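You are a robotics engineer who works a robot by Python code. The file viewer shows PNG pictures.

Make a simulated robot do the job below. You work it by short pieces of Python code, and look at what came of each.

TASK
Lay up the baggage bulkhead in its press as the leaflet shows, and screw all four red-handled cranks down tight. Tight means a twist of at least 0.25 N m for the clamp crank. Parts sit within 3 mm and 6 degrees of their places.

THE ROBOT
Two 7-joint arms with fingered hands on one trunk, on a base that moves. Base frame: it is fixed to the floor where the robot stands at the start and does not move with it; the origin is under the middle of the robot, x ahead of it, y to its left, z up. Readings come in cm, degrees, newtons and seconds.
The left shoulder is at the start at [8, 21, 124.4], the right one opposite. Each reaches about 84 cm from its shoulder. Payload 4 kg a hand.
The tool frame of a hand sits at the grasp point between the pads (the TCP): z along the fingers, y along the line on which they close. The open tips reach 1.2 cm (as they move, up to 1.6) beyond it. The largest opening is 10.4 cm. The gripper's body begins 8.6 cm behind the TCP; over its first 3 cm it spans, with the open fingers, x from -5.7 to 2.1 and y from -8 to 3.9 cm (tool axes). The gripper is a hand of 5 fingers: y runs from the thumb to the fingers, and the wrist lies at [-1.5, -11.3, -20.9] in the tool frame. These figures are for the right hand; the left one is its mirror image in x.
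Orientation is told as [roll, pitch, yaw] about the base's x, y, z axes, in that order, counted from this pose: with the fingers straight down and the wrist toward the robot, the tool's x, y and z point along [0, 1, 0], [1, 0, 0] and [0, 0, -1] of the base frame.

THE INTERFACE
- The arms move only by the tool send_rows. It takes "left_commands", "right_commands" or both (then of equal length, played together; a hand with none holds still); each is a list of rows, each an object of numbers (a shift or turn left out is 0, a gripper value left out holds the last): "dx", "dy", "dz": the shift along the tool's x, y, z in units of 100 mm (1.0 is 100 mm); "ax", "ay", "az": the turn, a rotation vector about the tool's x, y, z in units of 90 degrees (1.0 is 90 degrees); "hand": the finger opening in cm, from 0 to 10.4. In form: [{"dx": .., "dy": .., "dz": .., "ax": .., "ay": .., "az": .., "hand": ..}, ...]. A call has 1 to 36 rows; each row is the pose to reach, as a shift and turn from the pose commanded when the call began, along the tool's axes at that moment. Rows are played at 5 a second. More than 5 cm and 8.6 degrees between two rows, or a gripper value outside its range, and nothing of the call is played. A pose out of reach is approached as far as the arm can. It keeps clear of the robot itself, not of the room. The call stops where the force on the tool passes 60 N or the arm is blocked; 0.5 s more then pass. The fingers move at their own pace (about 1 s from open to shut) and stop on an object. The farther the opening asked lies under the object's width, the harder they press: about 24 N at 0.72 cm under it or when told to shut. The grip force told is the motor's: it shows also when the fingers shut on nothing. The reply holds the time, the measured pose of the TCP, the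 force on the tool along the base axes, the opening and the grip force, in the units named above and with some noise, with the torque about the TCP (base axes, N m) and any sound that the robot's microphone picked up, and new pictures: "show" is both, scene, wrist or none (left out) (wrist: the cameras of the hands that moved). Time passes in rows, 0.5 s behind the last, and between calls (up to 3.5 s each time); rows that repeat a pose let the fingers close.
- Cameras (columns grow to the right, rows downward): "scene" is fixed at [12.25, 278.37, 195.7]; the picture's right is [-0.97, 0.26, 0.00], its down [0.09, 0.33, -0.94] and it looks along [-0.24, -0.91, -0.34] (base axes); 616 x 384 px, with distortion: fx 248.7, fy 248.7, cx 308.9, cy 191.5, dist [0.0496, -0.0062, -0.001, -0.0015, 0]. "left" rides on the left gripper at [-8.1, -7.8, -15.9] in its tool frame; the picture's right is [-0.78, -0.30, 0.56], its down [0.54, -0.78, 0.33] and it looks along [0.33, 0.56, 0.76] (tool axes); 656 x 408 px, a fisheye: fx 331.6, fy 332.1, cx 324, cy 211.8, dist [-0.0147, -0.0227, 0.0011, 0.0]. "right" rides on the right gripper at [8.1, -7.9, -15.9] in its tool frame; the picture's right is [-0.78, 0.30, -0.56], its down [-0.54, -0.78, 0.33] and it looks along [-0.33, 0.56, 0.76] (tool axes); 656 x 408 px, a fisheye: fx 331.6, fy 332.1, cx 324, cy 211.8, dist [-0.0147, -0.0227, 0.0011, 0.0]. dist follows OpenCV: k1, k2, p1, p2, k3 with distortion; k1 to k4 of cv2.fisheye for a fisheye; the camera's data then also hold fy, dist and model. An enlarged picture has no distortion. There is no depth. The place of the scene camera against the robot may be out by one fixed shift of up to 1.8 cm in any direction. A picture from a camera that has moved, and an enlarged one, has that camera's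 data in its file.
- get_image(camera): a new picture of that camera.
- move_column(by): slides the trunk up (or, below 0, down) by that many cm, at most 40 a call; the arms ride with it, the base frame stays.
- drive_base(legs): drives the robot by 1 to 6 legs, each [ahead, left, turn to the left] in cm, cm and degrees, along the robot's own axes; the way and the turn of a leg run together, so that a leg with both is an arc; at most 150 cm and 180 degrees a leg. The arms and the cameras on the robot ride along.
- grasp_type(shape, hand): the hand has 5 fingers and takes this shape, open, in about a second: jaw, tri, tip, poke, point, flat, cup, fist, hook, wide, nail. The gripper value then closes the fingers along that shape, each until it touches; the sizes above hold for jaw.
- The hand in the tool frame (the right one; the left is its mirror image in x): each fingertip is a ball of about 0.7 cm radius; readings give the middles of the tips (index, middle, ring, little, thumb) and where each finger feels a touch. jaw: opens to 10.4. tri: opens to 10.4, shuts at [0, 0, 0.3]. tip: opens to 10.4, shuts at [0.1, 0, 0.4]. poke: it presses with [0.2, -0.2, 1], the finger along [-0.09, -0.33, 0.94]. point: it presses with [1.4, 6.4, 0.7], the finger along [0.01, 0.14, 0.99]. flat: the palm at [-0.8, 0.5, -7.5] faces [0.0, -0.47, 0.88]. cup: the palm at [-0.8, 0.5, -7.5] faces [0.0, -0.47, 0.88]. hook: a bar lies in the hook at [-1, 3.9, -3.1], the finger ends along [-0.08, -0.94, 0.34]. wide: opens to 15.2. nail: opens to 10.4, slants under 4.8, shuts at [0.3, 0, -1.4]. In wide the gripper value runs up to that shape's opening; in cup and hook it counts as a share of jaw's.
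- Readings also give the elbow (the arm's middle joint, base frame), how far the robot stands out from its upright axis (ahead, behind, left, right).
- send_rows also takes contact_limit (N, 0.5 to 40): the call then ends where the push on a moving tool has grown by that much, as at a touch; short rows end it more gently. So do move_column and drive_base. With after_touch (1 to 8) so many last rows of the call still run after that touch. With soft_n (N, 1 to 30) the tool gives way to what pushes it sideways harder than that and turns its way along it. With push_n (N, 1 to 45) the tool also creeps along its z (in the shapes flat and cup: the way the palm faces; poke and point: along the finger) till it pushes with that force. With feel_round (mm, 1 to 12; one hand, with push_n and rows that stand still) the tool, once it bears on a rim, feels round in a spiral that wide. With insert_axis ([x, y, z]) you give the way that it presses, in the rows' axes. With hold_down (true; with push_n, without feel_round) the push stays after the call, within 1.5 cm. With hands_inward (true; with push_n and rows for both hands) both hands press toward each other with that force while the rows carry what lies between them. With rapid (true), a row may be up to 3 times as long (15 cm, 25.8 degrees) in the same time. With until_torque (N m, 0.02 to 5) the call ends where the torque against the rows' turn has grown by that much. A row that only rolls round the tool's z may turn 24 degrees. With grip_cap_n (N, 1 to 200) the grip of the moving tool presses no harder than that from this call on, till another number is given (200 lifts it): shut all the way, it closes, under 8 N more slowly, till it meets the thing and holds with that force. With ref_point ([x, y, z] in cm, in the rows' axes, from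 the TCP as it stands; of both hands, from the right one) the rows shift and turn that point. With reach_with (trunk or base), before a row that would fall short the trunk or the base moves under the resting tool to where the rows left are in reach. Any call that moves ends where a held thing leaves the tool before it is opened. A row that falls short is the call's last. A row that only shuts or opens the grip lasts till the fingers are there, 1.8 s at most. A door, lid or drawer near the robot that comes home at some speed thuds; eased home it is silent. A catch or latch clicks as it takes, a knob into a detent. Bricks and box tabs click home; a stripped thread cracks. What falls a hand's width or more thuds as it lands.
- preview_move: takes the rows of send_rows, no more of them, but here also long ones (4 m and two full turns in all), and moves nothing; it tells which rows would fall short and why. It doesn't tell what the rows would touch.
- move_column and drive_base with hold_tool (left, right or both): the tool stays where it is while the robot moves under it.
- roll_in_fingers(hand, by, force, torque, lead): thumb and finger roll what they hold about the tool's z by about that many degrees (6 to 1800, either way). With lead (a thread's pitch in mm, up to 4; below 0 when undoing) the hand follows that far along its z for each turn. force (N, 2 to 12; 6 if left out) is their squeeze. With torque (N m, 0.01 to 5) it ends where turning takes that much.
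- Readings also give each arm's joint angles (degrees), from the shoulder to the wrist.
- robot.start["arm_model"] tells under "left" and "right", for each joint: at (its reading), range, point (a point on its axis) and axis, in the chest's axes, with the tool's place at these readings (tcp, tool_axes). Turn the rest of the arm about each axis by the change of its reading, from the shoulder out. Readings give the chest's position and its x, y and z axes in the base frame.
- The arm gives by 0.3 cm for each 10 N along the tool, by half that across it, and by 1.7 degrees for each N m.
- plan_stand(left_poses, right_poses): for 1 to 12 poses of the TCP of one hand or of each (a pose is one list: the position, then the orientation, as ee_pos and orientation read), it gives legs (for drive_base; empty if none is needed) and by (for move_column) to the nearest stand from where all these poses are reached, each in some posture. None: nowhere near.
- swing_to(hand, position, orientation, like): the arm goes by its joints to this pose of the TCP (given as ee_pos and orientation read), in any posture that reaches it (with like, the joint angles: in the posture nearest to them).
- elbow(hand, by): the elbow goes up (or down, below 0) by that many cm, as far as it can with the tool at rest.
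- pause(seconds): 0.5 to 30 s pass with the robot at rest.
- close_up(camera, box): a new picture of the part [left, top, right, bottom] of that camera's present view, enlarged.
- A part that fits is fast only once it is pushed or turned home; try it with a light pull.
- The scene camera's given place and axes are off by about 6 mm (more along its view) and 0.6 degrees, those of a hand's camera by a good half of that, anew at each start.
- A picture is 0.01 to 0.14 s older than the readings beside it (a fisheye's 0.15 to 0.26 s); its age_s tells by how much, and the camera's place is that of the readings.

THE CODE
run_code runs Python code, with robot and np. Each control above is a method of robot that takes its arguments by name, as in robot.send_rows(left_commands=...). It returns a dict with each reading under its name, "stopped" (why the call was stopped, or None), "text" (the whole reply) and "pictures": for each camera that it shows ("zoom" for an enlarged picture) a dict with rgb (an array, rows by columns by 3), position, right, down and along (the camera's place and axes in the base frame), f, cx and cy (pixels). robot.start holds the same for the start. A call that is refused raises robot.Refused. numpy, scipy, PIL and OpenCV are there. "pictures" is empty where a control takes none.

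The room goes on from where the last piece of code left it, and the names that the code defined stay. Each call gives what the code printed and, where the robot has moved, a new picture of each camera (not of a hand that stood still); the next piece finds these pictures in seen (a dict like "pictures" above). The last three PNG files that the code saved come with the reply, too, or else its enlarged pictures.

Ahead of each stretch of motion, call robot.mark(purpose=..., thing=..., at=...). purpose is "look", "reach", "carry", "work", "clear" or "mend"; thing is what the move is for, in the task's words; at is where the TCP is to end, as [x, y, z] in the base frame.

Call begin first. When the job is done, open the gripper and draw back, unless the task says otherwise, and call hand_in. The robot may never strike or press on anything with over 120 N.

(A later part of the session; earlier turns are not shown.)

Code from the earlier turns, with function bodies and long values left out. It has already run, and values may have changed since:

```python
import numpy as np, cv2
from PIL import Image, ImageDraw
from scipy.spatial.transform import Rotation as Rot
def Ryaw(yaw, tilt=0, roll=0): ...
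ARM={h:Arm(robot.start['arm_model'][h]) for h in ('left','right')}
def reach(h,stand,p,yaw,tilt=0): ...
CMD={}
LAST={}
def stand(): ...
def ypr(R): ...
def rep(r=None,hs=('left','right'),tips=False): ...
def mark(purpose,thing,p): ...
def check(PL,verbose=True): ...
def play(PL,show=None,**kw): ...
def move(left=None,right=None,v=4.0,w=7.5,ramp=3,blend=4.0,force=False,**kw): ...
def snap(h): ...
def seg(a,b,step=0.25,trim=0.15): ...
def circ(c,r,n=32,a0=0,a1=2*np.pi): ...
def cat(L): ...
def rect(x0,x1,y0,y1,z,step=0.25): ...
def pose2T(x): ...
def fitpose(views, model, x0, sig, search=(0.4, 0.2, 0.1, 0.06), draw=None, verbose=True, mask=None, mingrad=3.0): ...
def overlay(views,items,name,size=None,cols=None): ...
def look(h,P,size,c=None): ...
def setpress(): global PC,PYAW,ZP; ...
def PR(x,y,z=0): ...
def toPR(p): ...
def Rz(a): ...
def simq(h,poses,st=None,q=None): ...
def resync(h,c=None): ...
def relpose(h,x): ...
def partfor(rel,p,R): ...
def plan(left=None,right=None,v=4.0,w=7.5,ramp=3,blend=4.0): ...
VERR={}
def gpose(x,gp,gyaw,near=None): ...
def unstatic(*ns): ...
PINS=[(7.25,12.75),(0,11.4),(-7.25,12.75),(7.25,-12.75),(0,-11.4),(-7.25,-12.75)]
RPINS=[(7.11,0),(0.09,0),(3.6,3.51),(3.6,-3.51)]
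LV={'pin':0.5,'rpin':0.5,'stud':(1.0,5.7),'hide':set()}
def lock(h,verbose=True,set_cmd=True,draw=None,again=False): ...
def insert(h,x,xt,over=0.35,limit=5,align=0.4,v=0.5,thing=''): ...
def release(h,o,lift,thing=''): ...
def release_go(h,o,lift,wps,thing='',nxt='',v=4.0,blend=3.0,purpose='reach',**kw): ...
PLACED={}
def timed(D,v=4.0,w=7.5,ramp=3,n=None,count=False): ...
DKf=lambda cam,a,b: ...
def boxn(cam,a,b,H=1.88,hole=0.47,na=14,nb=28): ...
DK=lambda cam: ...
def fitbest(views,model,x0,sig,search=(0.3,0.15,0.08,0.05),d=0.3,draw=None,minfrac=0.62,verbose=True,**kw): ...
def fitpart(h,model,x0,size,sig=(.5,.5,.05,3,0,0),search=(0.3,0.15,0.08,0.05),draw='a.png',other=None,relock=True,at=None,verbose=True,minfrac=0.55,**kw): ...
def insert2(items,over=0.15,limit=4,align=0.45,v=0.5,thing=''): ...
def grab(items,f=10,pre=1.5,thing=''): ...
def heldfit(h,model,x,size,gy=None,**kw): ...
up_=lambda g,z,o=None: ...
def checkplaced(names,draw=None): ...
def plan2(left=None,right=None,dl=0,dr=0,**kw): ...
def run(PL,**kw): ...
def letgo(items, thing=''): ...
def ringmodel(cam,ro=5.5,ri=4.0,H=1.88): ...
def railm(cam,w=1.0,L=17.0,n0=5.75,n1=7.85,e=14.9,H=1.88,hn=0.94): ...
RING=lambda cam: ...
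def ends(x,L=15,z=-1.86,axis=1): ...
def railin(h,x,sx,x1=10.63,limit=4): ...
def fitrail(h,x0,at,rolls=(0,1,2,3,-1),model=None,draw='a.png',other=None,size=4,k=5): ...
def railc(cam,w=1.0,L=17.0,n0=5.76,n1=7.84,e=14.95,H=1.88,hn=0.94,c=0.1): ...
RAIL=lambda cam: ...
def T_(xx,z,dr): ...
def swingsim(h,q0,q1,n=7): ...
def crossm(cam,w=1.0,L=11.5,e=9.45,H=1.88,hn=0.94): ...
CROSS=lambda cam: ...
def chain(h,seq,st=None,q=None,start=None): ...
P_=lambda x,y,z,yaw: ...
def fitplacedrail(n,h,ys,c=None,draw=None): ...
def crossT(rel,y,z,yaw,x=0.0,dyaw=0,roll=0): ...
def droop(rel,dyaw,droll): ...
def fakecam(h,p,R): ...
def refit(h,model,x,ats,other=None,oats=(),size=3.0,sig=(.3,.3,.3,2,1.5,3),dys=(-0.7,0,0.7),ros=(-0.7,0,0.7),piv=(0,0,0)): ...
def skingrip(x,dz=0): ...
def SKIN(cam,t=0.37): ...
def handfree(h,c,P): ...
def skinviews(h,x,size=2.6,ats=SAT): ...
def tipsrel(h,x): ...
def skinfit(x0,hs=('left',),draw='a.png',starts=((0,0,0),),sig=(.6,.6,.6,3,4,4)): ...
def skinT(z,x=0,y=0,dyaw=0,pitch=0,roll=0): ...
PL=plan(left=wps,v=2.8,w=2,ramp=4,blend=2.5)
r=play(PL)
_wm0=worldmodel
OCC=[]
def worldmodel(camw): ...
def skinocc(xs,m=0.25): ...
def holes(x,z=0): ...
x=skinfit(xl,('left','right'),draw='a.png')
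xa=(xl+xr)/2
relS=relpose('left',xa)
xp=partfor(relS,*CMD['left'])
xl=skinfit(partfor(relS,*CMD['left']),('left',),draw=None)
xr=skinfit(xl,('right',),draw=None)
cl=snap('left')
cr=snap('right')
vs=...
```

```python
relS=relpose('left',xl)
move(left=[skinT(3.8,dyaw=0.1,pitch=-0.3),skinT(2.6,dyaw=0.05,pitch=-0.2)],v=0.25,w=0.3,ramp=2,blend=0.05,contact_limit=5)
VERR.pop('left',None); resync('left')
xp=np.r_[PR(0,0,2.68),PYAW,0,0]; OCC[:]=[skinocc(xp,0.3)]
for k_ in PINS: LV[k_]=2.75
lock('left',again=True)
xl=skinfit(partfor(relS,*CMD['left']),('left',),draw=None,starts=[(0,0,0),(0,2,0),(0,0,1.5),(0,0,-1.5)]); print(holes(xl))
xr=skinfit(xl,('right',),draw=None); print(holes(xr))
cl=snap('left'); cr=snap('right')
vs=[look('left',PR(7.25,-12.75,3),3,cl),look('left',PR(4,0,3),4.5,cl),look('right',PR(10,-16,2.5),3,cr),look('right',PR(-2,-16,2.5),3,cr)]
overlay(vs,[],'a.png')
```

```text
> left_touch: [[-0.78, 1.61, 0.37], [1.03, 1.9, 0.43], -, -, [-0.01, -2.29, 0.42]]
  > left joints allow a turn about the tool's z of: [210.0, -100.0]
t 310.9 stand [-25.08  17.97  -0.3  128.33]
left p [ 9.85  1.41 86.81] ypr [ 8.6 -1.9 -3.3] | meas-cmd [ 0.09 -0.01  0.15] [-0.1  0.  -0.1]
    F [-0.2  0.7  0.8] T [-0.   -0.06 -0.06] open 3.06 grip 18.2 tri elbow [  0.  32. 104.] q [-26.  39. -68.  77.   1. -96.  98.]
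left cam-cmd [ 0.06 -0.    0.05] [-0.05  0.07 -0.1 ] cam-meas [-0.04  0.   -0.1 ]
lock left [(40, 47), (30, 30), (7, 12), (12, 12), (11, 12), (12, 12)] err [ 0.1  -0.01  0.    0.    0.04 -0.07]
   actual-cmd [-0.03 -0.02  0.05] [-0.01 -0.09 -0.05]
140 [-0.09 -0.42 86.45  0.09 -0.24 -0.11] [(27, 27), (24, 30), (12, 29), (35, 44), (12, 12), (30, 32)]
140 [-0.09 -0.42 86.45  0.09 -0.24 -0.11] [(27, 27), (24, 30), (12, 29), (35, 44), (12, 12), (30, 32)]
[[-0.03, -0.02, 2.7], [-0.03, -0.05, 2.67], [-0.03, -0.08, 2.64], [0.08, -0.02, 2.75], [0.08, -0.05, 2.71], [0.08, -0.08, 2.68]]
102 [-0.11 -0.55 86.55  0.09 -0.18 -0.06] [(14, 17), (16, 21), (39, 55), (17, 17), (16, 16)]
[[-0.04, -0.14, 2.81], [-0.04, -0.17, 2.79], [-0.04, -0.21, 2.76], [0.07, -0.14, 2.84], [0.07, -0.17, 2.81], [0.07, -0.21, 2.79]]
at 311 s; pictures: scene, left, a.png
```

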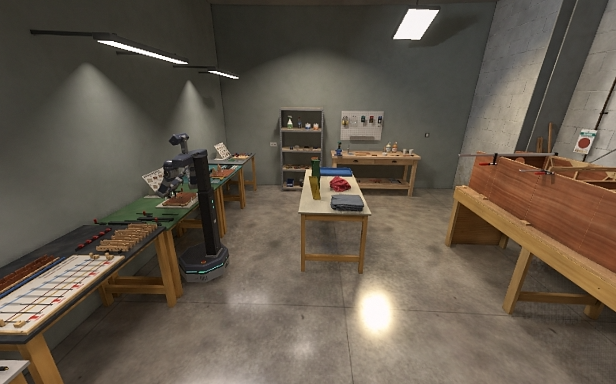

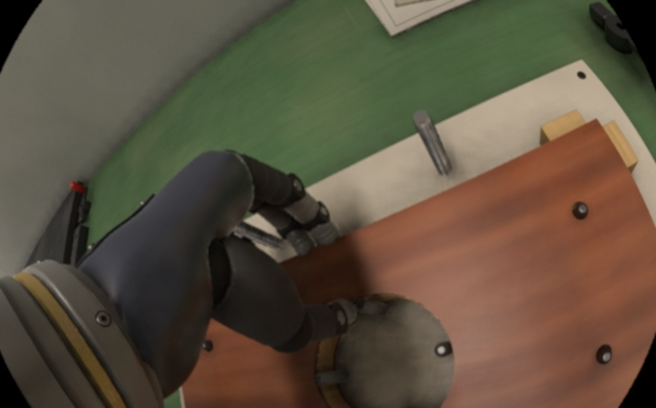

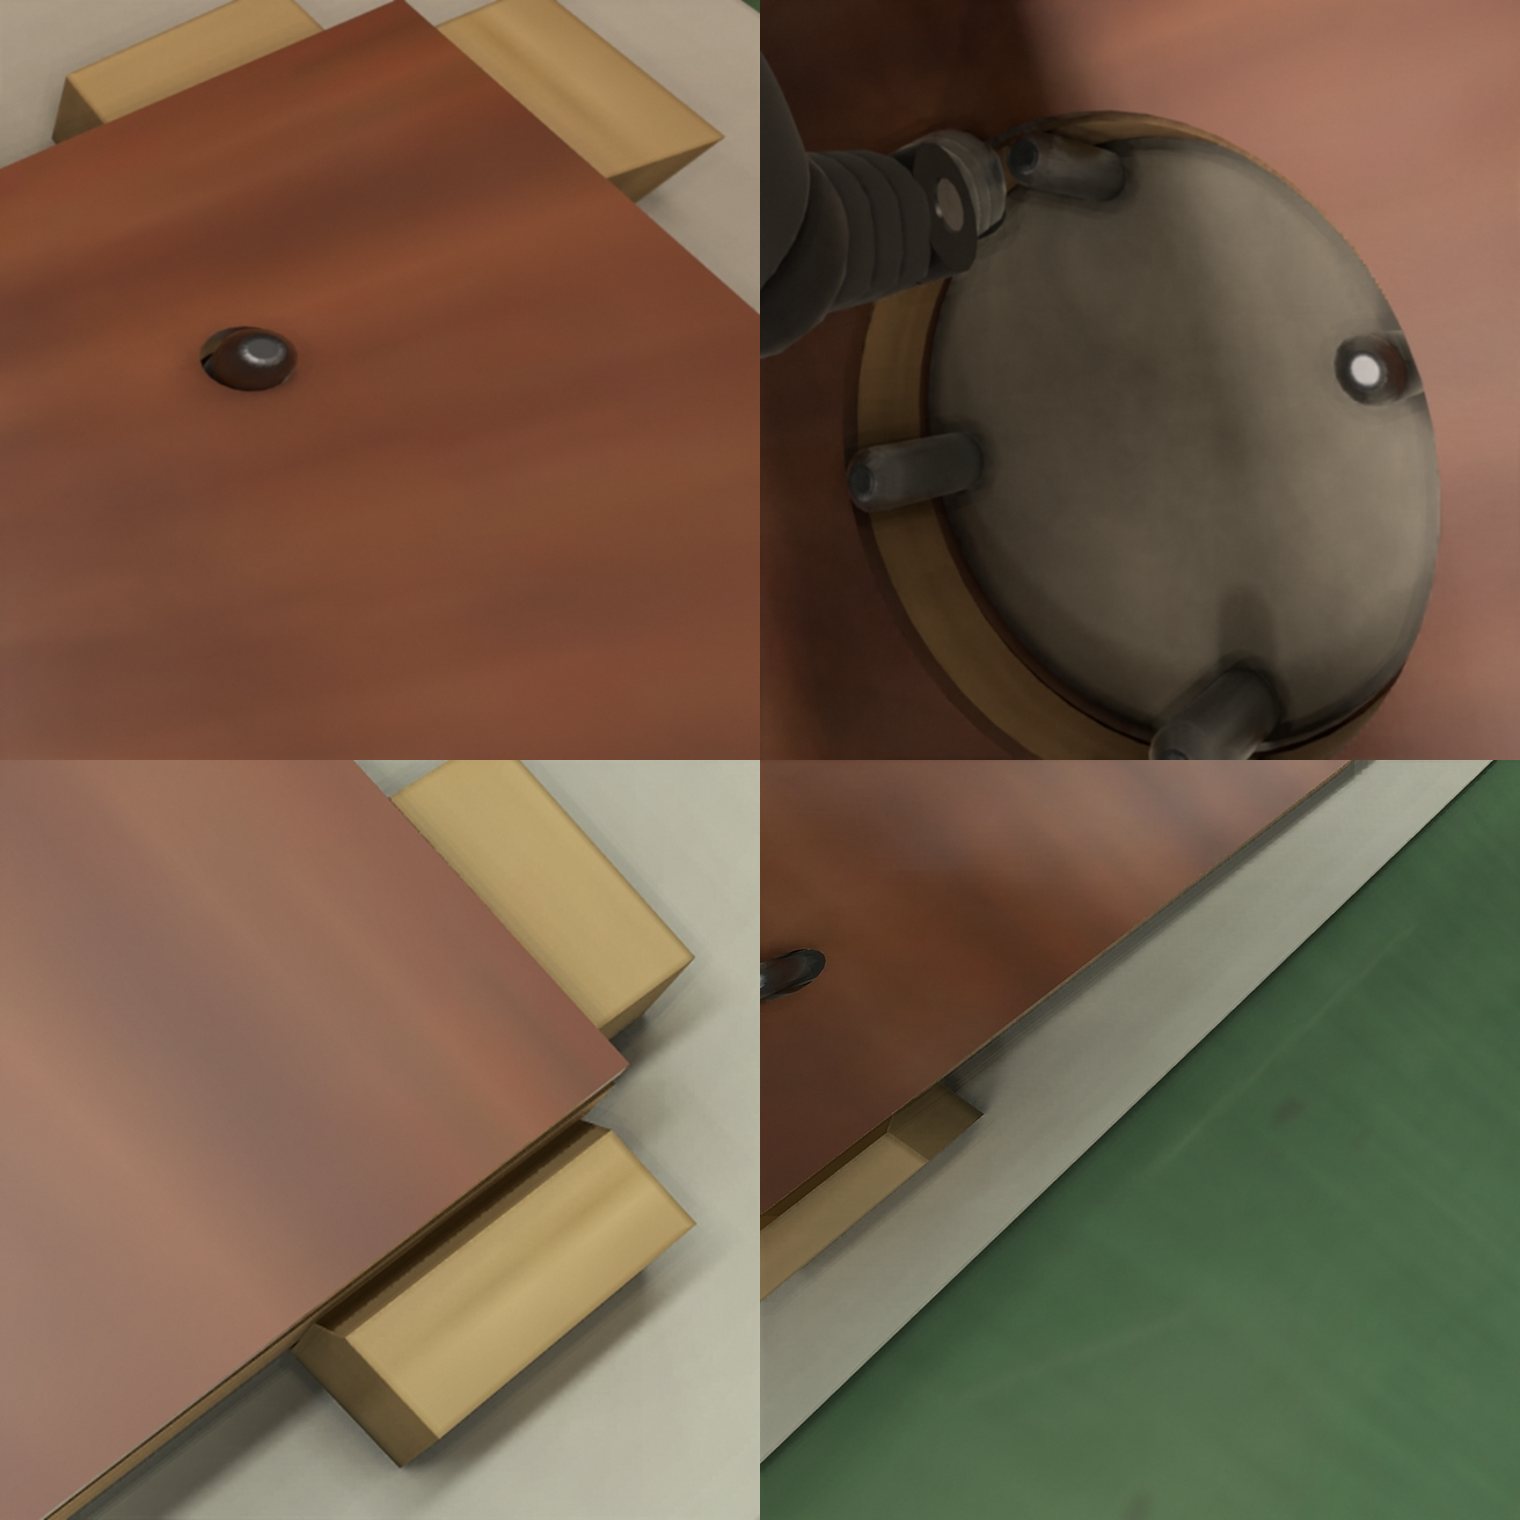

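```python
PLACED['A']=np.r_[PR(0,0,2.68),PYAW,0,0]
p0,R0_=CMD['left']
gB=(np.array([0.5,48.65,84.4]),Ryaw(-89.3))
w1=[(p0+[0,0,3],R0_,4.8),(p0+[-1,4,8.5],Ryaw(0),4.8),(gB[0]+[0,-4,9],Ryaw(-82),4.3),(gB[0]+[0,0,4.0],gB[1],4.3)]
w3=[(gB[0]+[0,0,11],gB[1]),(PR(0,-6.9,11.5),Ryaw(-90)),(PR(0,-6.9,5),Ryaw(-90))]
gB2=(np.array([20.46,58.0,84.4]),Ryaw(-90.2))
w4=[(PR(0,-6.9,10),Ryaw(-90)),(gB2[0]+[0,0,9],gB2[1]),gB2]
w5=[(gB2[0]+[0,0,11],gB2[1]),(PR(0,6.7,11.5),Ryaw(-90)),(PR(0,6.7,5),Ryaw(-90))]
chain('left',[('reach',w1),('grip',[gB]),('carry',w3),('reach2',w4),('carry2',w5)])
print(np.degrees(ARM['left'].rng).round(0) if np.abs(ARM['left'].rng).max()<7 else ARM['left'].rng)
```

```text
reach minmargin 0.0 err 0.0 min elbow z 103.0 [ -13.   68.  134.    0.    0.   79.   98. -147.  103.  -28.   37.   56.]
    grip minmargin 0.0 err 0.0 min elbow z 130.0 [ -13.   69.  130.    0.    0.   80.   90. -147.   98.  -35.   37.   58.]
    carry minmargin 0.0 err 0.0 min elbow z 131.0 [   8.   22.  133.    5.    0.  -36.   95. -142.   79.   53.   -9.   69.]
    reach2 minmargin 0.0 err 0.0 min elbow z 126.0 [   1.   63.  126.    0.    0.   51.   82. -147.   42.   -9.   69.   49.]
    carry2 minmargin 0.0 err 0.0 min elbow z 127.0 [  12.   34.  133.    6.    0.  -12.   95. -141.  104.   11.  -18.   92.]
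[[-107.  107.]
 [ -66.  124.]
 [-147.  147.]
 [   2.  147.]
 [-164.  164.]
 [-115.  115.]
 [-172.  172.]]
at 311 s; pictures: none, as the robot has not moved
```

```python
def tryp(w1,show=False):
    PL=plan(left=w1,v=4,w=7.5,ramp=3,blend=4); s=simq('left',PL['left'])
    print('n',len(s),'minmargin',s[:,3].min().round(1),'err',s[:,4].max().round(2),'end',s[-1].round(0))
    if show: print(s.round(0))
    return s
s=tryp([(p0+[0,0,3],R0_,4.8),(p0+[-1,4,8.5],Ryaw(0),4.8),(gB[0]+[0,-4,9],Ryaw(-82),4.3),(gB[0]+[0,0,4.0],gB[1],4.3)],True)
s=tryp([(p0+[0,0,3],R0_,4.8),(p0+[0,4,8.5],Ryaw(-10),4.8),(np.array([10,25,94]),Ryaw(-80),4.3),(gB[0]+[1,-2,8],Ryaw(-89),4.3),(gB[0]+[0,0,4.0],gB[1],4.3)],True)
for st_ in [(-25,18,0,128.3),(-25,18,0,134),(-35,18,0,128.3),(-35,18,0,134),(-35,25,0,134),(-30,25,0,134)]:
    print(st_)
    for nm,g_ in (('B1',gB),('B2',gB2),('p1',(PR(0,-6.9,5),Ryaw(-90))),('p2',(PR(0,6.7,5),Ryaw(-90)))):
        try: print('  ',nm,reach('left',g_[0],g_[1],st_))
        except Exception as e: print(e); break
```

```text
n 20 minmargin 0.0 err 0.0 end [ -13.   68.  134.    0.    0.   79.   98. -147.  103.  -28.   37.   56.]
[[   0.   32.  105.   19.    0.  -26.   40.  -67.   77.    1.  -96.   97.]
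 [   1.   32.  105.   18.    0.  -26.   40.  -67.   78.    1.  -97.   97.]
 [   1.   32.  105.   15.    0.  -26.   41.  -67.   80.    2. -100.   95.]
 [   2.   34.  105.   10.    0.  -21.   41.  -69.   89.    2. -105.   89.]
 [   2.   37.  105.    9.    0.  -12.   39.  -73.  100.    1. -106.   81.]
 [  -0.   41.  104.   12.    0.    1.   35.  -81.  110.   -0. -103.   72.]
 [  -3.   46.  103.   18.    0.   19.   31.  -93.  118.   -0.  -97.   62.]
 [  -5.   51.  104.   22.    0.   39.   34. -107.  125.    3.  -89.   54.]
 [  -6.   57.  107.   17.    0.   55.   42. -118.  130.   10.  -79.   48.]
 [  -8.   62.  111.   14.    0.   66.   54. -124.  133.   19.  -65.   41.]
 [ -11.   66.  118.   13.    0.   74.   67. -128.  134.   28.  -50.   32.]
 [ -12.   68.  125.   14.    0.   77.   81. -131.  133.   40.  -33.   21.]
 [ -10.   68.  134.    8.    0.   74.   97. -139.  130.   53.  -12.    8.]
 [  -9.   66.  139.    0.    0.   71.  107. -147.  126.   -9.    7.   66.]
 [ -11.   66.  139.    0.    0.   75.  109. -147.  120.  -14.   20.   62.]
 [ -12.   67.  138.    1.    0.   79.  105. -146.  113.  -23.   30.   60.]
 [ -12.   68.  136.    0.    0.   79.  102. -147.  107.  -25.   34.   58.]
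 [ -13.   68.  135.    0.    0.   79.   99. -147.  105.  -27.   36.   57.]
 [ -13.   68.  135.    0.    0.   79.   99. -147.  104.  -28.   37.   56.]
 [ -13.   68.  134.    0.    0.   79.   98. -147.  103.  -28.   37.   56.]]
n 24 minmargin 1.9 err 0.0 end [ -26.   66.  119.    2.    0.  105.   70. -118.  103.  102.  -68.  -95.]
[[   0.   32.  105.   19.    0.  -26.   40.  -67.   77.    1.  -96.   97.]
 [   1.   32.  105.   18.    0.  -26.   40.  -67.   78.    1.  -97.   97.]
 [   1.   32.  105.   16.    0.  -25.   41.  -67.   81.    2.  -99.   95.]
 [   2.   34.  105.   14.    0.  -19.   41.  -70.   89.    3. -101.   86.]
 [   2.   37.  105.   15.    0.  -13.   41.  -73.   96.    3. -100.   78.]
 [   2.   39.  105.   18.    0.   -5.   40.  -76.  102.    5.  -97.   69.]
 [   1.   42.  105.   22.    0.    5.   38.  -81.  108.    7.  -93.   60.]
 [  -0.   46.  104.   28.    0.   16.   37.  -86.  112.   10.  -87.   51.]
 [  -2.   49.  104.   32.    0.   27.   37.  -91.  115.   15.  -81.   41.]
 [  -3.   52.  105.   30.    0.   37.   39.  -96.  117.   23.  -75.   31.]
 [  -3.   55.  107.   29.    0.   45.   43.  -99.  118.   32.  -69.   20.]
 [  -4.   58.  109.   29.    0.   51.   48. -102.  118.   42.  -64.    9.]
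 [  -5.   60.  111.   30.    0.   55.   53. -103.  117.   54.  -59.   -4.]
 [  -5.   62.  113.   32.    0.   59.   58. -105.  115.   66.  -56.  -18.]
 [  -8.   64.  115.   32.    0.   66.   62. -107.  115.   77.  -55.  -34.]
 [ -12.   66.  116.   31.    0.   75.   64. -110.  116.   83.  -56.  -44.]
 [ -16.   67.  117.   23.    0.   84.   67. -112.  116.   89.  -58.  -55.]
 [ -19.   67.  118.   16.    0.   91.   69. -113.  115.   95.  -61.  -66.]
 [ -22.   67.  119.   10.    0.   97.   71. -114.  113.   99.  -64.  -76.]
 [ -25.   67.  120.    5.    0.  102.   72. -114.  110.  103.  -68.  -86.]
 [ -26.   66.  119.    3.    0.  104.   71. -116.  106.  103.  -69.  -92.]
 [ -26.   66.  119.    2.    0.  105.   70. -118.  104.  102.  -68.  -94.]
 [ -26.   66.  119.    2.    0.  105.   70. -118.  104.  102.  -68.  -95.]
 [ -26.   66.  119.    2.    0.  105.   70. -118.  103.  102.  -68.  -95.]]
(-25, 18, 0, 128.3)
index 3 is out of bounds for axis 0 with size 3
(-25, 18, 0, 134)
index 3 is out of bounds for axis 0 with size 3
(-35, 18, 0, 128.3)
index 3 is out of bounds for axis 0 with size 3
(-35, 18, 0, 134)
index 3 is out of bounds for axis 0 with size 3
(-35, 25, 0, 134)
index 3 is out of bounds for axis 0 with size 3
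(-30, 25, 0, 134)
index 3 is out of bounds for axis 0 with size 3
at 311 s; pictures: none, as the robot has not moved
```

```python
def barchain(st_,order,ys_,start=None):
    seq=[]; first=True
    for nm,yy in zip(order,ys_):
        g_=gB if nm=='B1' else gB2
        if first: w=[(np.array([10+st_[0]+25,25,94]),Ryaw(-80)),(g_[0]+[1,-2,8],Ryaw(-89)),g_]
        else: w=[(PR(0,last,10),Ryaw(-90)),(g_[0]+[0,0,9],g_[1]),g_]
        seq+=[('reach'+nm,w),('carry'+nm,[(g_[0]+[0,0,11],g_[1]),(PR(0,yy,11.5),Ryaw(-90)),(PR(0,yy,5),Ryaw(-90))])]; last=yy; first=False
    d=np.array([st_[0]-stand()[0],st_[1]-stand()[1],st_[3]-stand()[3]])
    print(st_,order,ys_); chain('left',seq,st=st_,start=(p0+d+[0,0,3 if d[2] else 7],R0_))
for st_ in [(-25,18,-0.3,128.3),(-25,18,-0.3,134),(-30,18,-0.3,128.3),(-30,22,-0.3,128.3)]:
    try: barchain(st_,('B2','B1'),(-6.9,6.7))
    except Exception as e: print('ERR',e)
```

```text
(-25, 18, -0.3, 128.3) ('B2', 'B1') (-6.9, 6.7)
    reachB2 minmargin 16.0 err 0.0 min elbow z 103.0 [  -6.   64.  116.   34.    0.   62.   66.  -97.   43.  114.  -81. -115.]
    carryB2 minmargin 30.0 err 0.0 min elbow z 114.0 [  9.  33. 114.  51.   0. -17.  61. -96.  79.  53. -44.  16.]
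    reachB1 minmargin 11.0 err 0.0 min elbow z 115.0 [ -20.   69.  124.   13.    0.   93.   80. -134.   98.  119.  -49. -106.]
    carryB1 minmargin 9.0 err 0.0 min elbow z 117.0 [  10.   46.  117.   32.    0.   10.   65. -115.  104.   46.  -39.   21.]
(-25, 18, -0.3, 134) ('B2', 'B1') (-6.9, 6.7)
    reachB2 minmargin 16.0 err 0.0 min elbow z 108.0 [  -3.   62.  121.   27.    0.   54.   63. -106.   29.  125.  -77. -125.]
    carryB2 minmargin 23.0 err 0.0 min elbow z 120.0 [   9.   31.  120.   42.    0.  -21.   61. -105.   71.   53.  -32.   20.]
    reachB1 minmargin 0.0 err 0.0 min elbow z 121.0 [ -18.   68.  126.    8.    0.   90.   72. -139.   88.  -60.   45.   68.]
    carryB1 minmargin 0.0 err 0.0 min elbow z 109.0 [  -2.   48.  109.    4.    0.   24.   33. -103.   96. -141.   51.  168.]
(-30, 18, -0.3, 128.3) ('B2', 'B1') (-6.9, 6.7)
    reachB2 minmargin 16.0 err 0.0 min elbow z 103.0 [  -4.   60.  116.   20.    0.   47.   66.  -92.   22.  116.  -85. -121.]
    carryB2 minmargin 24.0 err 0.0 min elbow z 117.0 [  5.  33. 117.  48.   0. -16.  66. -99.  73.  66. -38.   6.]
    reachB1 minmargin 17.0 err 0.0 min elbow z 117.0 [ -22.   68.  121.   19.    0.   88.   74. -125.   91.  115.  -55. -101.]
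    carryB1 minmargin 17.0 err 0.0 min elbow z 121.0 [   7.   45.  121.   29.    0.    8.   75. -118.   97.   61.  -29.   13.]
(-30, 22, -0.3, 128.3) ('B2', 'B1') (-6.9, 6.7)
    reachB2 minmargin 16.0 err 0.0 min elbow z 103.0 [  -6.   65.  115.   32.    0.   50.   65.  -90.   34.  111.  -81. -113.]
    carryB2 minmargin 30.0 err 0.0 min elbow z 116.0 [  4.  33. 116.  54.   0. -24.  65. -93.  63.  68. -40.   1.]
    reachB1 minmargin 20.0 err 0.0 min elbow z 117.0 [ -21.   72.  120.   21.    0.   86.   72. -126.   96.  110.  -51.  -93.]
    carryB1 minmargin 19.0 err 0.0 min elbow z 119.0 [   7.   46.  119.   36.    0.    2.   71. -111.   91.   62.  -34.   11.]
at 311 s; pictures: none, as the robot has not moved
```

```python
letgo({'left':(CMD['left'],4.3)},'top skin')
p0,R0_=CMD['left']
w1=[(p0+[0,0,2.6],R0_,4.85),(p0+[0,4,7.5],Ryaw(-10),4.85),(np.array([12,27,94]),Ryaw(-78),4.3),(gB2[0]+[0,-2,8],Ryaw(-89),4.3),(gB2[0]+[0,0,3.6],gB2[1],4.3)]
s=tryp(w1)
assert s[:,3].min()>8
mark('reach','clamp bar',gB2[0])
move(left=w1,v=4.0,w=7.5,ramp=3,blend=4.0)
VERR.pop('left',None); resync('left')
cl=snap('left'); cr=snap('right')
Image.fromarray(np.vstack([cl['rgb'],cr['rgb']])).resize((1312,1632),Image.BICUBIC).save('b.png')
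```

```text
n 25 minmargin 14.5 err 0.0 end [  -7.   65.  117.   30.    0.   64.   67.  -91.   48.  109.  -85. -110.]
  > left joints allow a turn about the tool's z of: [70.0, -260.0]
t 318.8 stand [-25.08  17.97  -0.3  128.39]
left p [20.54 58.08 88.05] ypr [-90.   -0.2   0. ] | meas-cmd [0.08 0.08 0.05] [ 0.2 -0.   0.2]
    F [-1.3  0.1 -0.1] T [0.02 0.01 0.  ] open 4.27 grip 0.0 tri elbow [ -7.  64. 117.] q [  64.   67.  -90.   49.  108.  -85. -110.]
left cam-cmd [ 0.12 -0.12  0.24] [ 0.08 -0.06  0.12] cam-meas [ 0.04 -0.2   0.19]
at 319 s; pictures: scene, left, b.png
```

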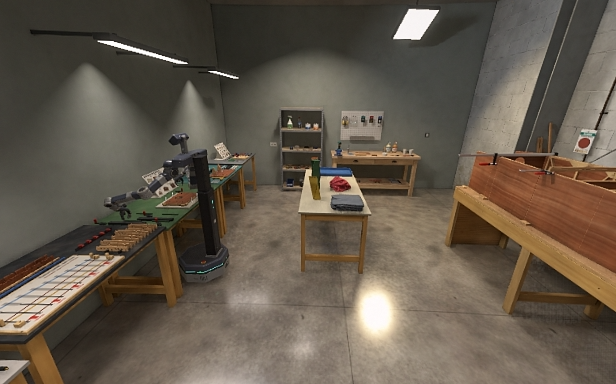

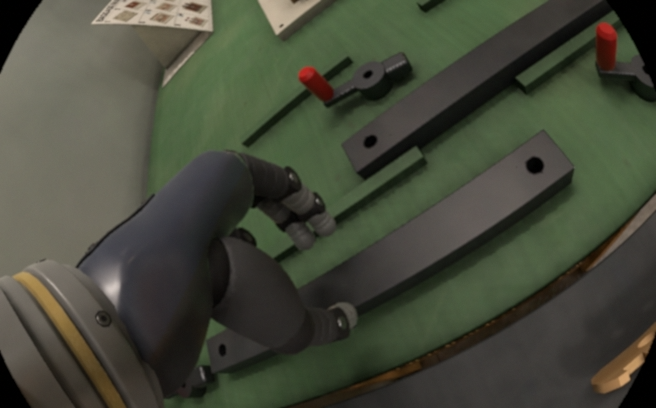

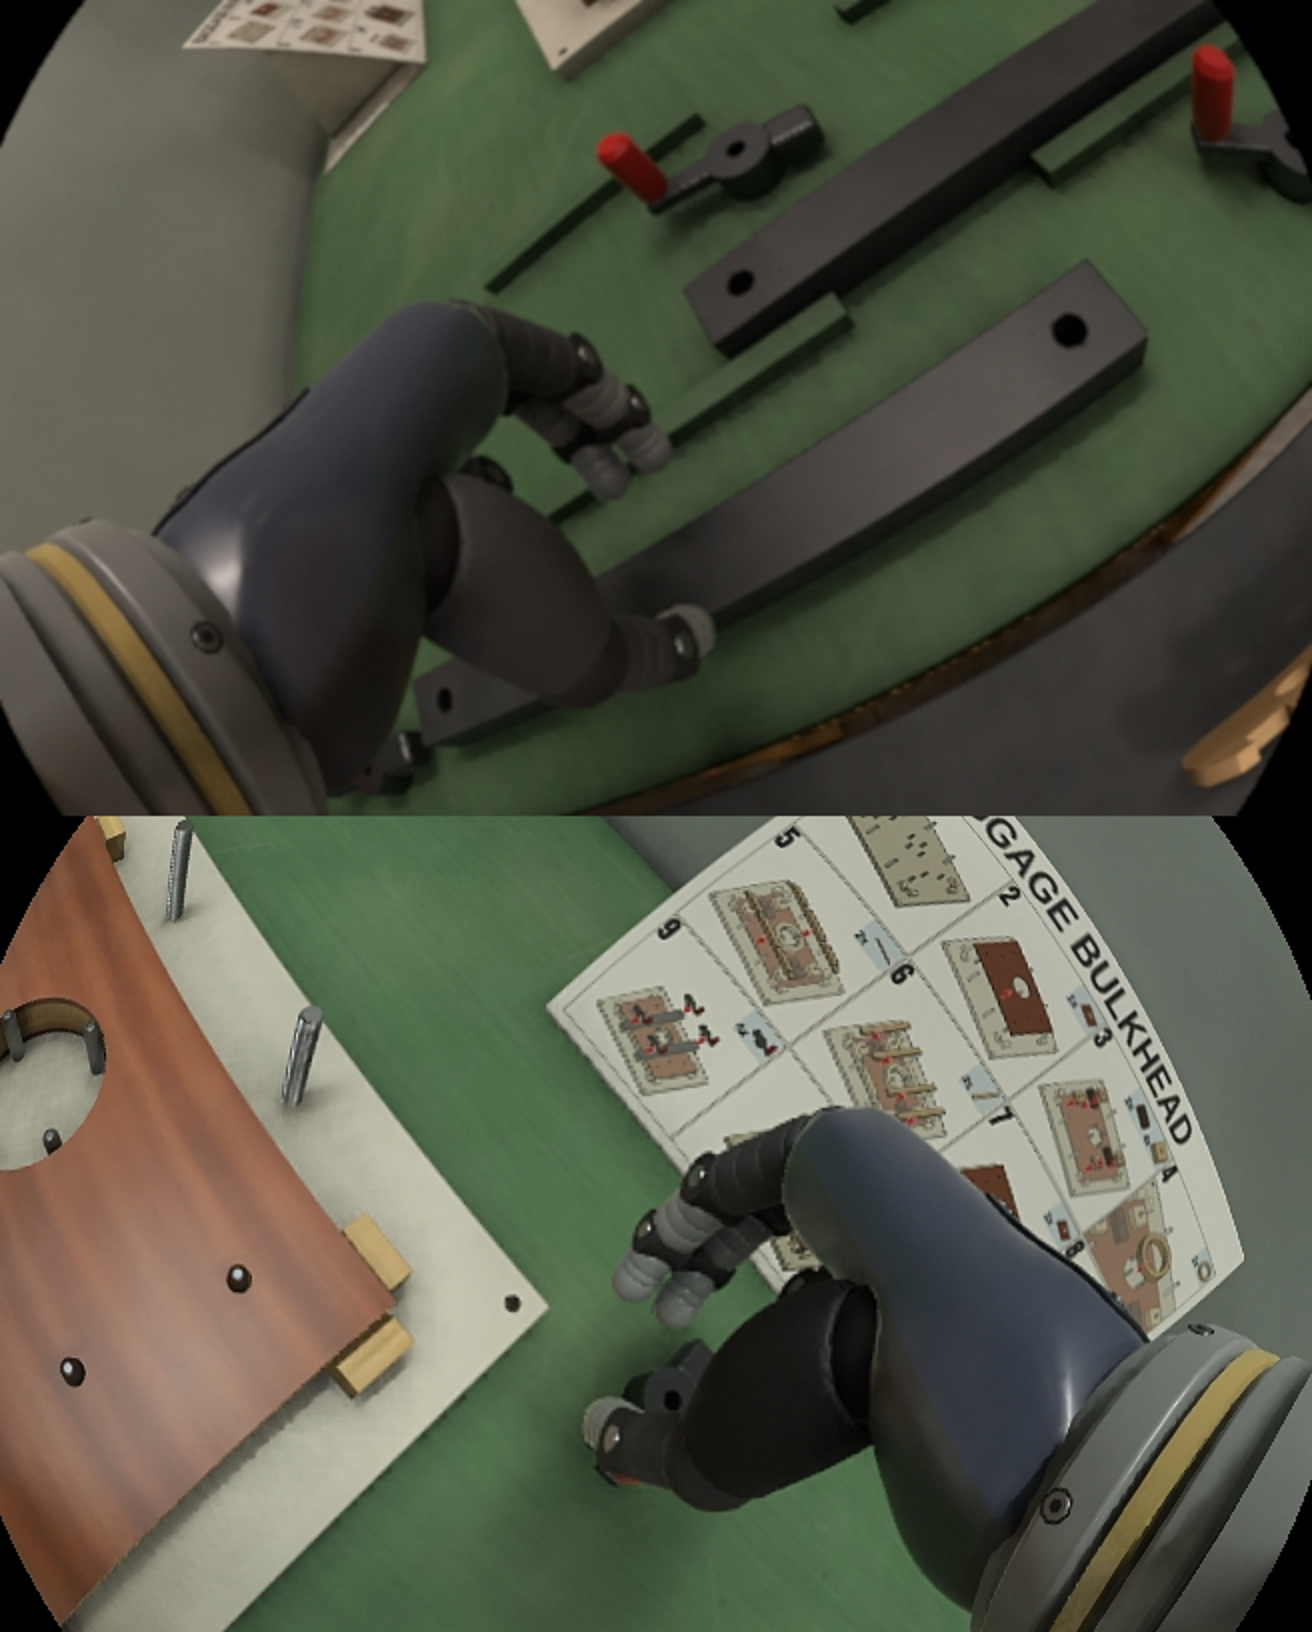

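```python
def barm(cam,a=1.65,b=16.5,H=2.4,hr=0.59):
    # long axis y, top at z=0
    L=[rect(-a,a,-b,b,0,0.5)]
    for sy in(1,-1):
        L.append(circ([0,sy*14.25,0],hr,24)); L.append(seg([-a,sy*b,0],[a,sy*b,0],0.15))
    for sx in(1,-1):
        if cam[0]*sx>a+1:
            L.append(seg([sx*a,-b,-H],[sx*a,b,-H],0.5))
            for sy in(1,-1): L.append(seg([sx*a,sy*b,-H],[sx*a,sy*b,0],0.2))
    return cat(L)
def barx(cam,a,b,H,hr):
    P,T=barm(cam); P=P.copy(); hole=(np.hypot(P[:,0],np.abs(P[:,1])-14.25)<0.7)&(P[:,2]==0)
    C=np.stack([0*P[:,0],np.sign(P[:,1])*14.25,0*P[:,0]],-1)
    P2=P*[a/1.65,b/16.5,H/2.4]; P2[hole]=(C+(P-C)*hr/0.59)[hole]; return P2,T
x0=np.array([20.46,58.15,84.36,-90.24,0,0,1.65,16.5,2.4,0.59]); q,Q=pose2T(x0)
vs=[look('left',q+Q@np.array(a,float),3.0,cl) for a in [(0,14.5,-.5),(0,-14.5,-.5),(0,-8,-.5),(0,-3,-.5)]]
xb=fitpose(vs,barx,x0,(.5,.5,.4,2,0.15,0.15,.3,.5,.3,.1),search=(0.5,0.25,0.12,0.06),draw='a.png')
print(xb.round(2))
v=[look('left',np.array([12.5,41.7,84]),6,cl),look('left',np.array([-6.5,56.5,84]),5,cl),look('left',np.array([1,50.5,83.3]),4,cl),look('right',np.array([19,-29,84]),5,cr)]
overlay(v,[],'b.png'); VK=v
```

```text
fit [20.75, 58.05, 84.57, -90.25, 0.98, -0.14, 1.64, 16.43, 2.43, 0.59] inliers [(75, 99), (90, 96), (38, 38), (38, 38)]
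[ 20.75  58.05  84.57 -90.25   0.98  -0.14   1.64  16.43   2.43   0.59]
at 319 s; pictures: a.png, b.png
```

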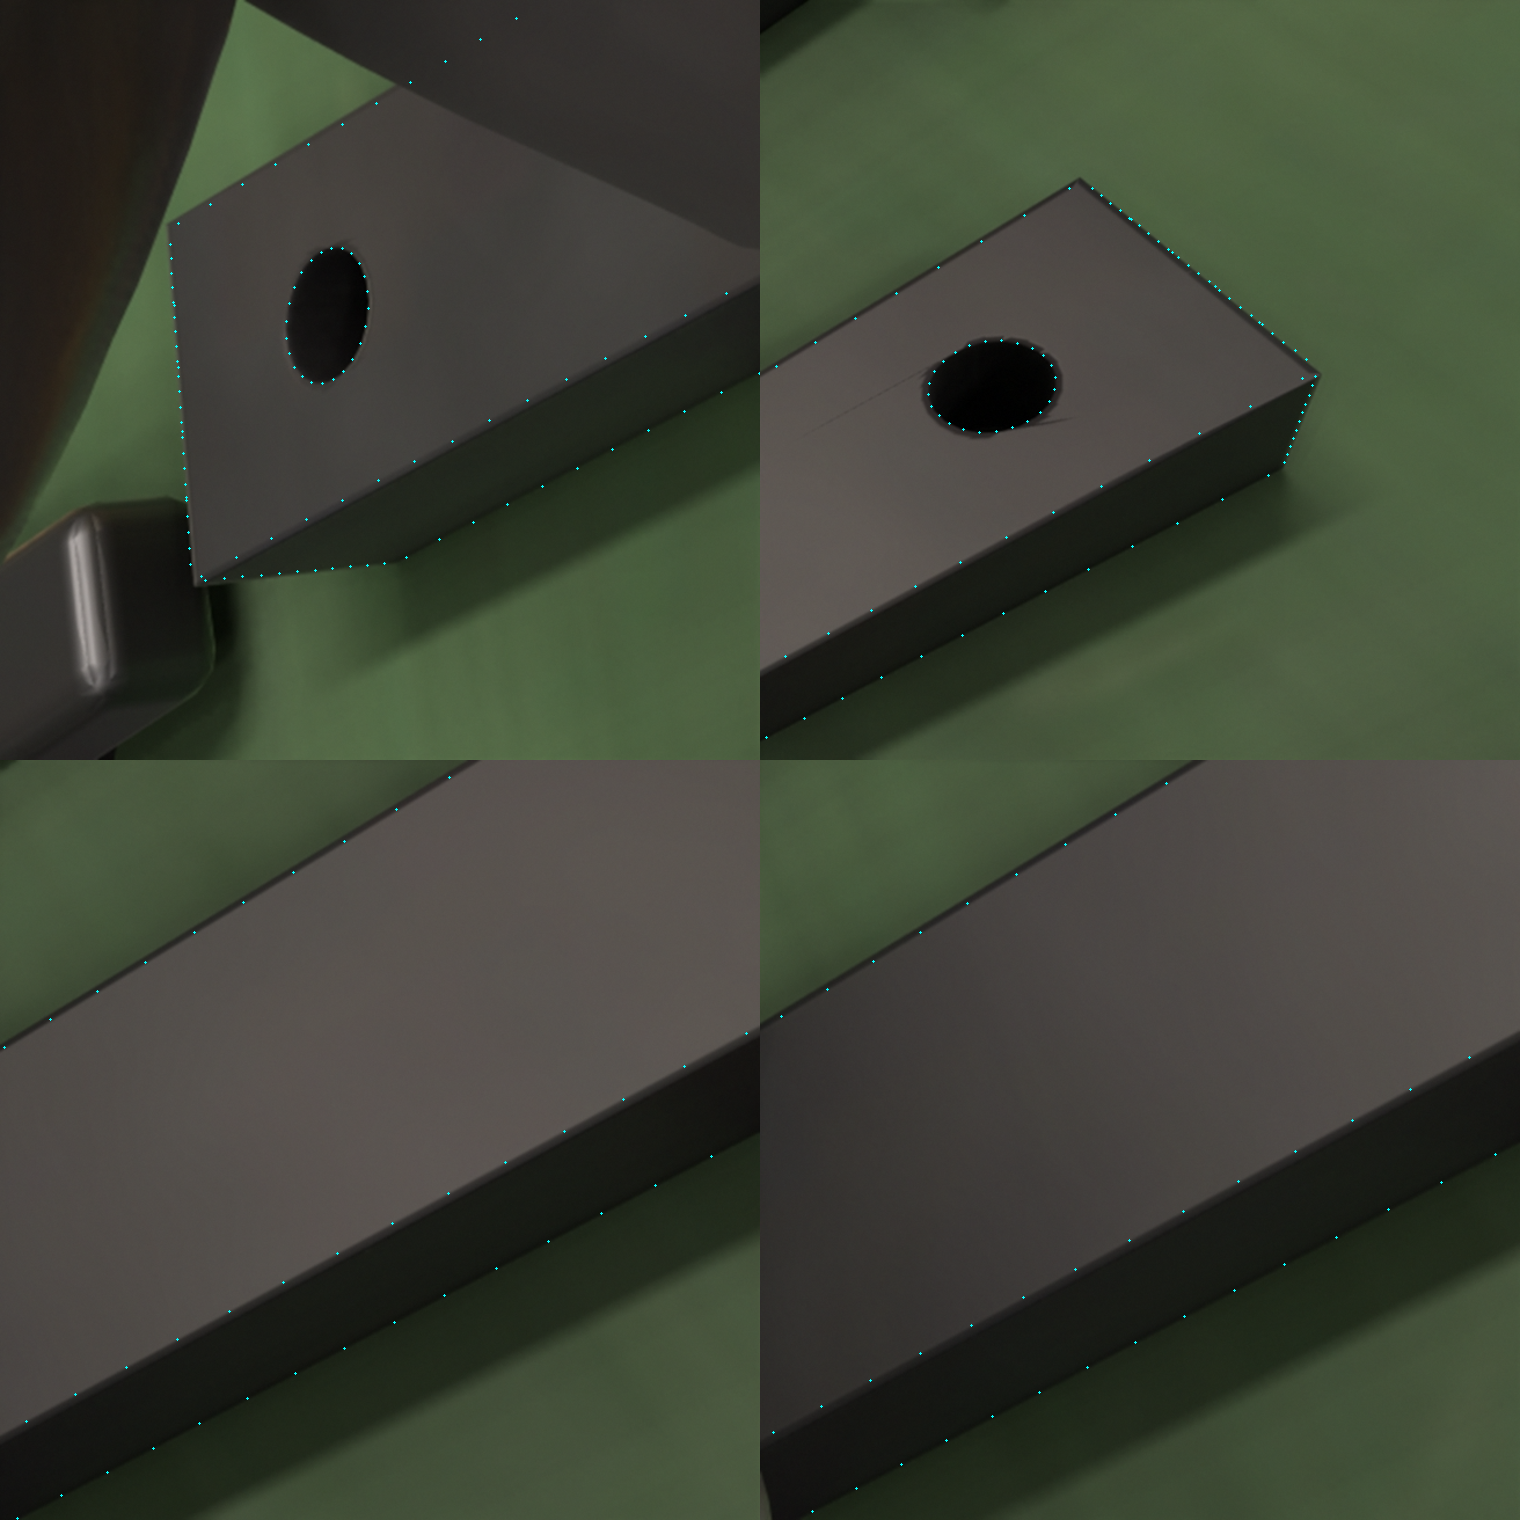

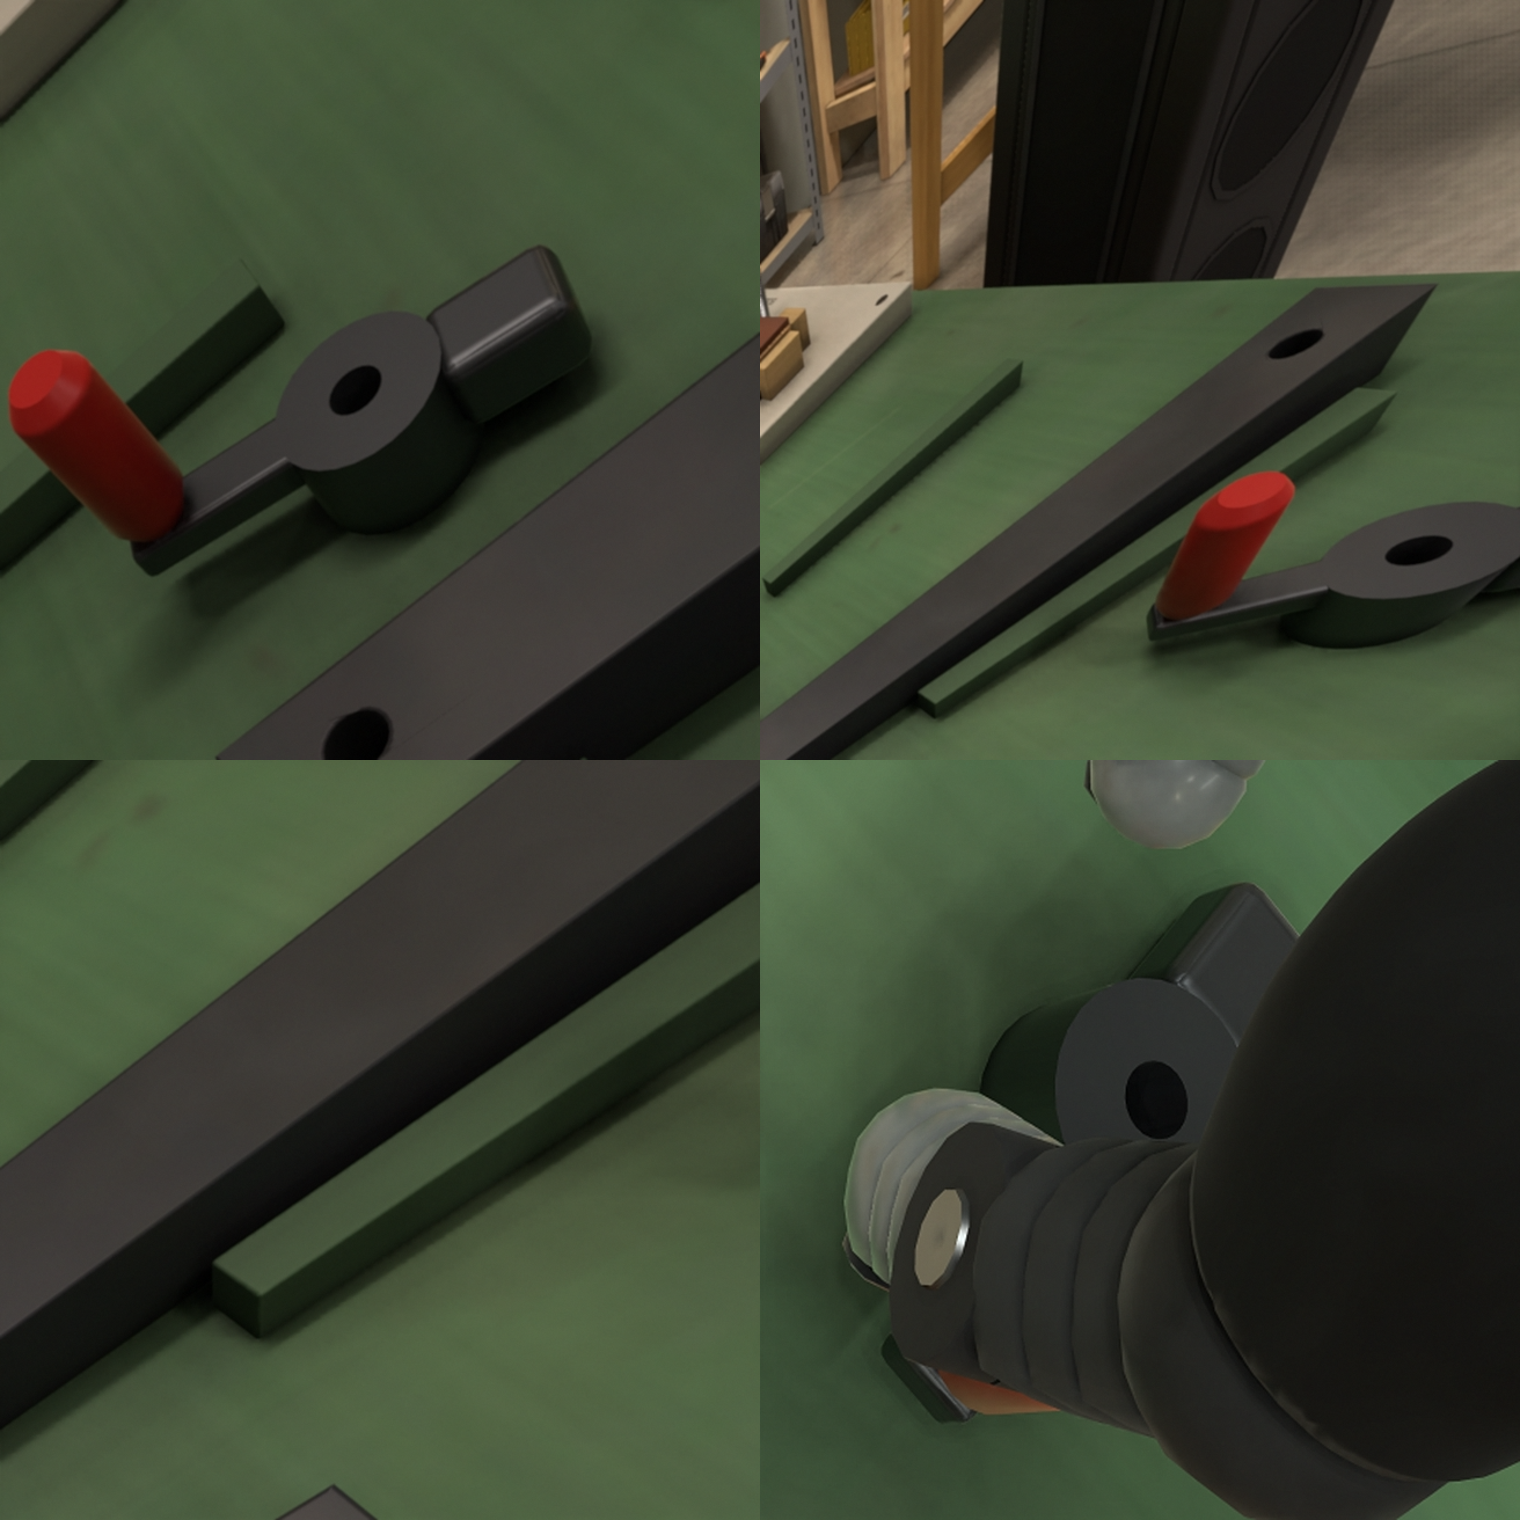

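```python
def BAR(cam):
    L=[]
    for sx in(1,-1):
        a=1.645 if cam[0]*sx>1.7 else 1.68
        L.append(seg([sx*a,-16.4,0],[sx*a,16.4,0],0.6))
        if cam[0]*sx>2.7:
            L.append(seg([sx*1.69,-16.4,-2.39],[sx*1.69,16.4,-2.39],0.6))
    for sy in(1,-1):
        L.append(circ([0,sy*14.25,0],0.6,28)); b=16.45 if cam[1]*sy>16.5 else 16.47
        L.append(seg([-1.64,sy*b,0],[1.64,sy*b,0],0.2))
    return cat(L)
xB=fitpose(vs,BAR,np.r_[xb[:4],0,0],(.3,.3,.3,1,0.3,0.3),search=(0.15,0.08,0.05))
unstatic('B2n','B2f')
g=gpose(xB,(0.12,0,-0.3),0); print(g[0],ypr(g[1]))
grab({'left':g},f=20,thing='clamp bar')
relB=relpose('left',xB)
def barT(y,z,x=0,dyaw=0,roll=0): return crossT(relB,y,z,-90,x=x,dyaw=dyaw,roll=roll)
wps=[up_(CMD['left'],10.5,0.0),barT(-6.8,11.4),barT(-6.8,9.7)]
PL=plan(left=wps,v=3.6,w=7.5,ramp=4,blend=3.0); s=simq('left',PL['left']); print(len(s),check(PL),s[:,3].min(),s[-1].round(0))
```

```text
fit [20.79, 58.03, 84.56, -90.29, 0.26, -0.27] inliers [(65, 73), (52, 70), (30, 31), (31, 31)]
[20.79133498 57.91360886 84.25543477] [-90.29  -0.     0.  ]
  > left joints allow a turn about the tool's z of: [70.0, -280.0]
t 320.8 stand [-25.08  17.97  -0.3  128.39]
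left p [20.71 58.12 84.1 ] ypr [-90.5  -0.1   0.1] | meas-cmd [-0.08  0.21 -0.16] [ 0.1 -0.1 -0.2]
    F [ 0.1  0.6 -0.2] T [-0.01  0.01  0.01] open 4.27 grip 0.0 tri elbow [ -6.  63. 115.] q [  61.   63.  -90.   41.  107.  -84. -115.]
  > left_mean force: [-0.14, 0.51, 0.05]
  > left_touch: [[-0.82, 1.57, 0.2], [0.88, 1.63, 0.34], -, -, [-0.01, -1.86, 0.3]]
  > right_mean force: [-0.02, 0.08, 0.04]
  > left joints allow a turn about the tool's z of: [70.0, -280.0]
t 322.9 stand [-25.08  17.97  -0.3  128.4 ]
left p [20.75 58.1  84.07] ypr [-90.5  -0.1   0.1] | meas-cmd [-0.05  0.19 -0.19] [ 0.1 -0.1 -0.2]
    F [-0.4  0.6  0.9] T [ 0.04  0.   -0.03] open 2.87 grip 19.4 tri elbow [ -6.  63. 115.] q [  60.   63.  -90.   41.  106.  -84. -115.]
    tips [[-0.83, 2.11, 0.32], [0.88, 2.03, 0.27], [2.5, -0.59, -6.41], [3.52, -0.66, -6.9], [-0.01, -2.25, 0.26]]
27 True 26.01975963824594 [  8.  33. 112.  60.   0. -17.  57. -84.  84.  50. -55.  11.]
at 323 s; pictures: scene, left
```

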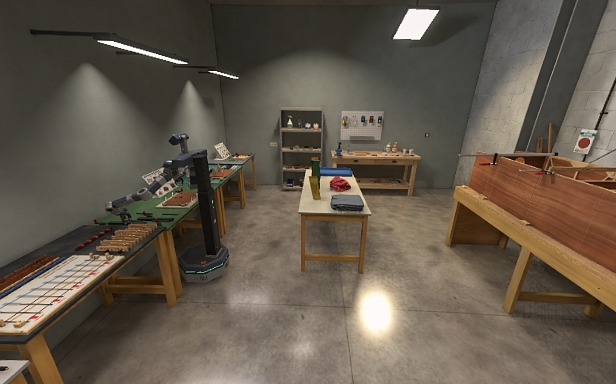

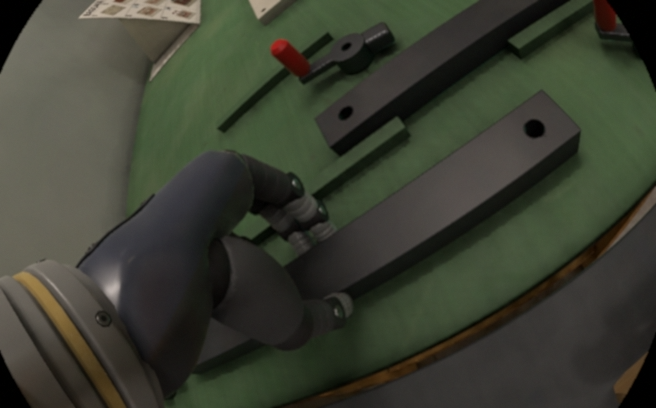

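```python
mark('carry','clamp bar',barT(-6.8,5.08)[0])
r=play({'left':PL['left'][:2]}); rep(r,('left',),True)
w_=-LAST['left_force'][2]
if w_<8 and not r['stopped']:
    wps=[(np.r_[CMD['left'][0][:2],94.8],CMD['left'][1],0.0),barT(-6.8,11.4),barT(-6.8,9.7)]
    move(left=wps,v=3.6,w=7.5,ramp=4,blend=3.0)
    OCC[:]=[skinocc(PLACED['A'],0.1)]
    VERR.pop('left',None); resync('left')
    cl=snap('left'); cr=snap('right')
    Image.fromarray(np.vstack([cl['rgb'],cr['rgb']])).resize((1312,1632),Image.BICUBIC).save('b.png')
```

```text
> left_touch: [[-0.78, 1.63, 0.45], [0.9, 1.56, 0.37], -, -, [0.01, -1.68, 0.26]]
  > left joints allow a turn about the tool's z of: [70.0, -260.0]
t 323.9 stand [-25.08  17.97  -0.3  128.36]
left p [20.82 58.19 86.99] ypr [-90.5  -0.1   0.1] | meas-cmd [0.03 0.28 0.06] [ 0.1 -0.1 -0.2]
    F [-0.1  0.7 -6.2] T [ 0.01 -0.02 -0.01] open 2.84 grip 20.2 tri elbow [ -6.  64. 116.] q [  63.   66.  -90.   46.  108.  -85. -112.]
    tips [[-0.81, 2.13, 0.38], [0.91, 2.1, 0.41], [2.48, -0.49, -6.62], [3.66, -0.52, -7.1], [-0.04, -2.2, 0.41]]
  > left_touch: [[-0.81, 1.6, 0.41], [0.75, 1.65, 0.44], -, -, [0.08, -1.68, 0.28]]
  > left joints allow a turn about the tool's z of: [60.0, -50.0]
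t 330.1 stand [-25.08  17.97  -0.3  128.35]
left p [-0.32 -6.94 92.85] ypr [-90.5  -0.2   0.1] | meas-cmd [-0.18  0.36 -0.3 ] [ 0.5  0.2 -0.3]
    F [ 0.1 -0.2 -7.2] T [-0.01 -0.01  0.  ] open 2.81 grip 20.4 tri elbow [  8.  34. 112.] q [-16.  58. -85.  85.  51. -55.  11.]
left cam-cmd [-0.18  0.04 -0.34] [ 0.38  0.32 -0.34] cam-meas [ 0.   -0.31 -0.03]
at 330 s; pictures: scene, left, b.png
```

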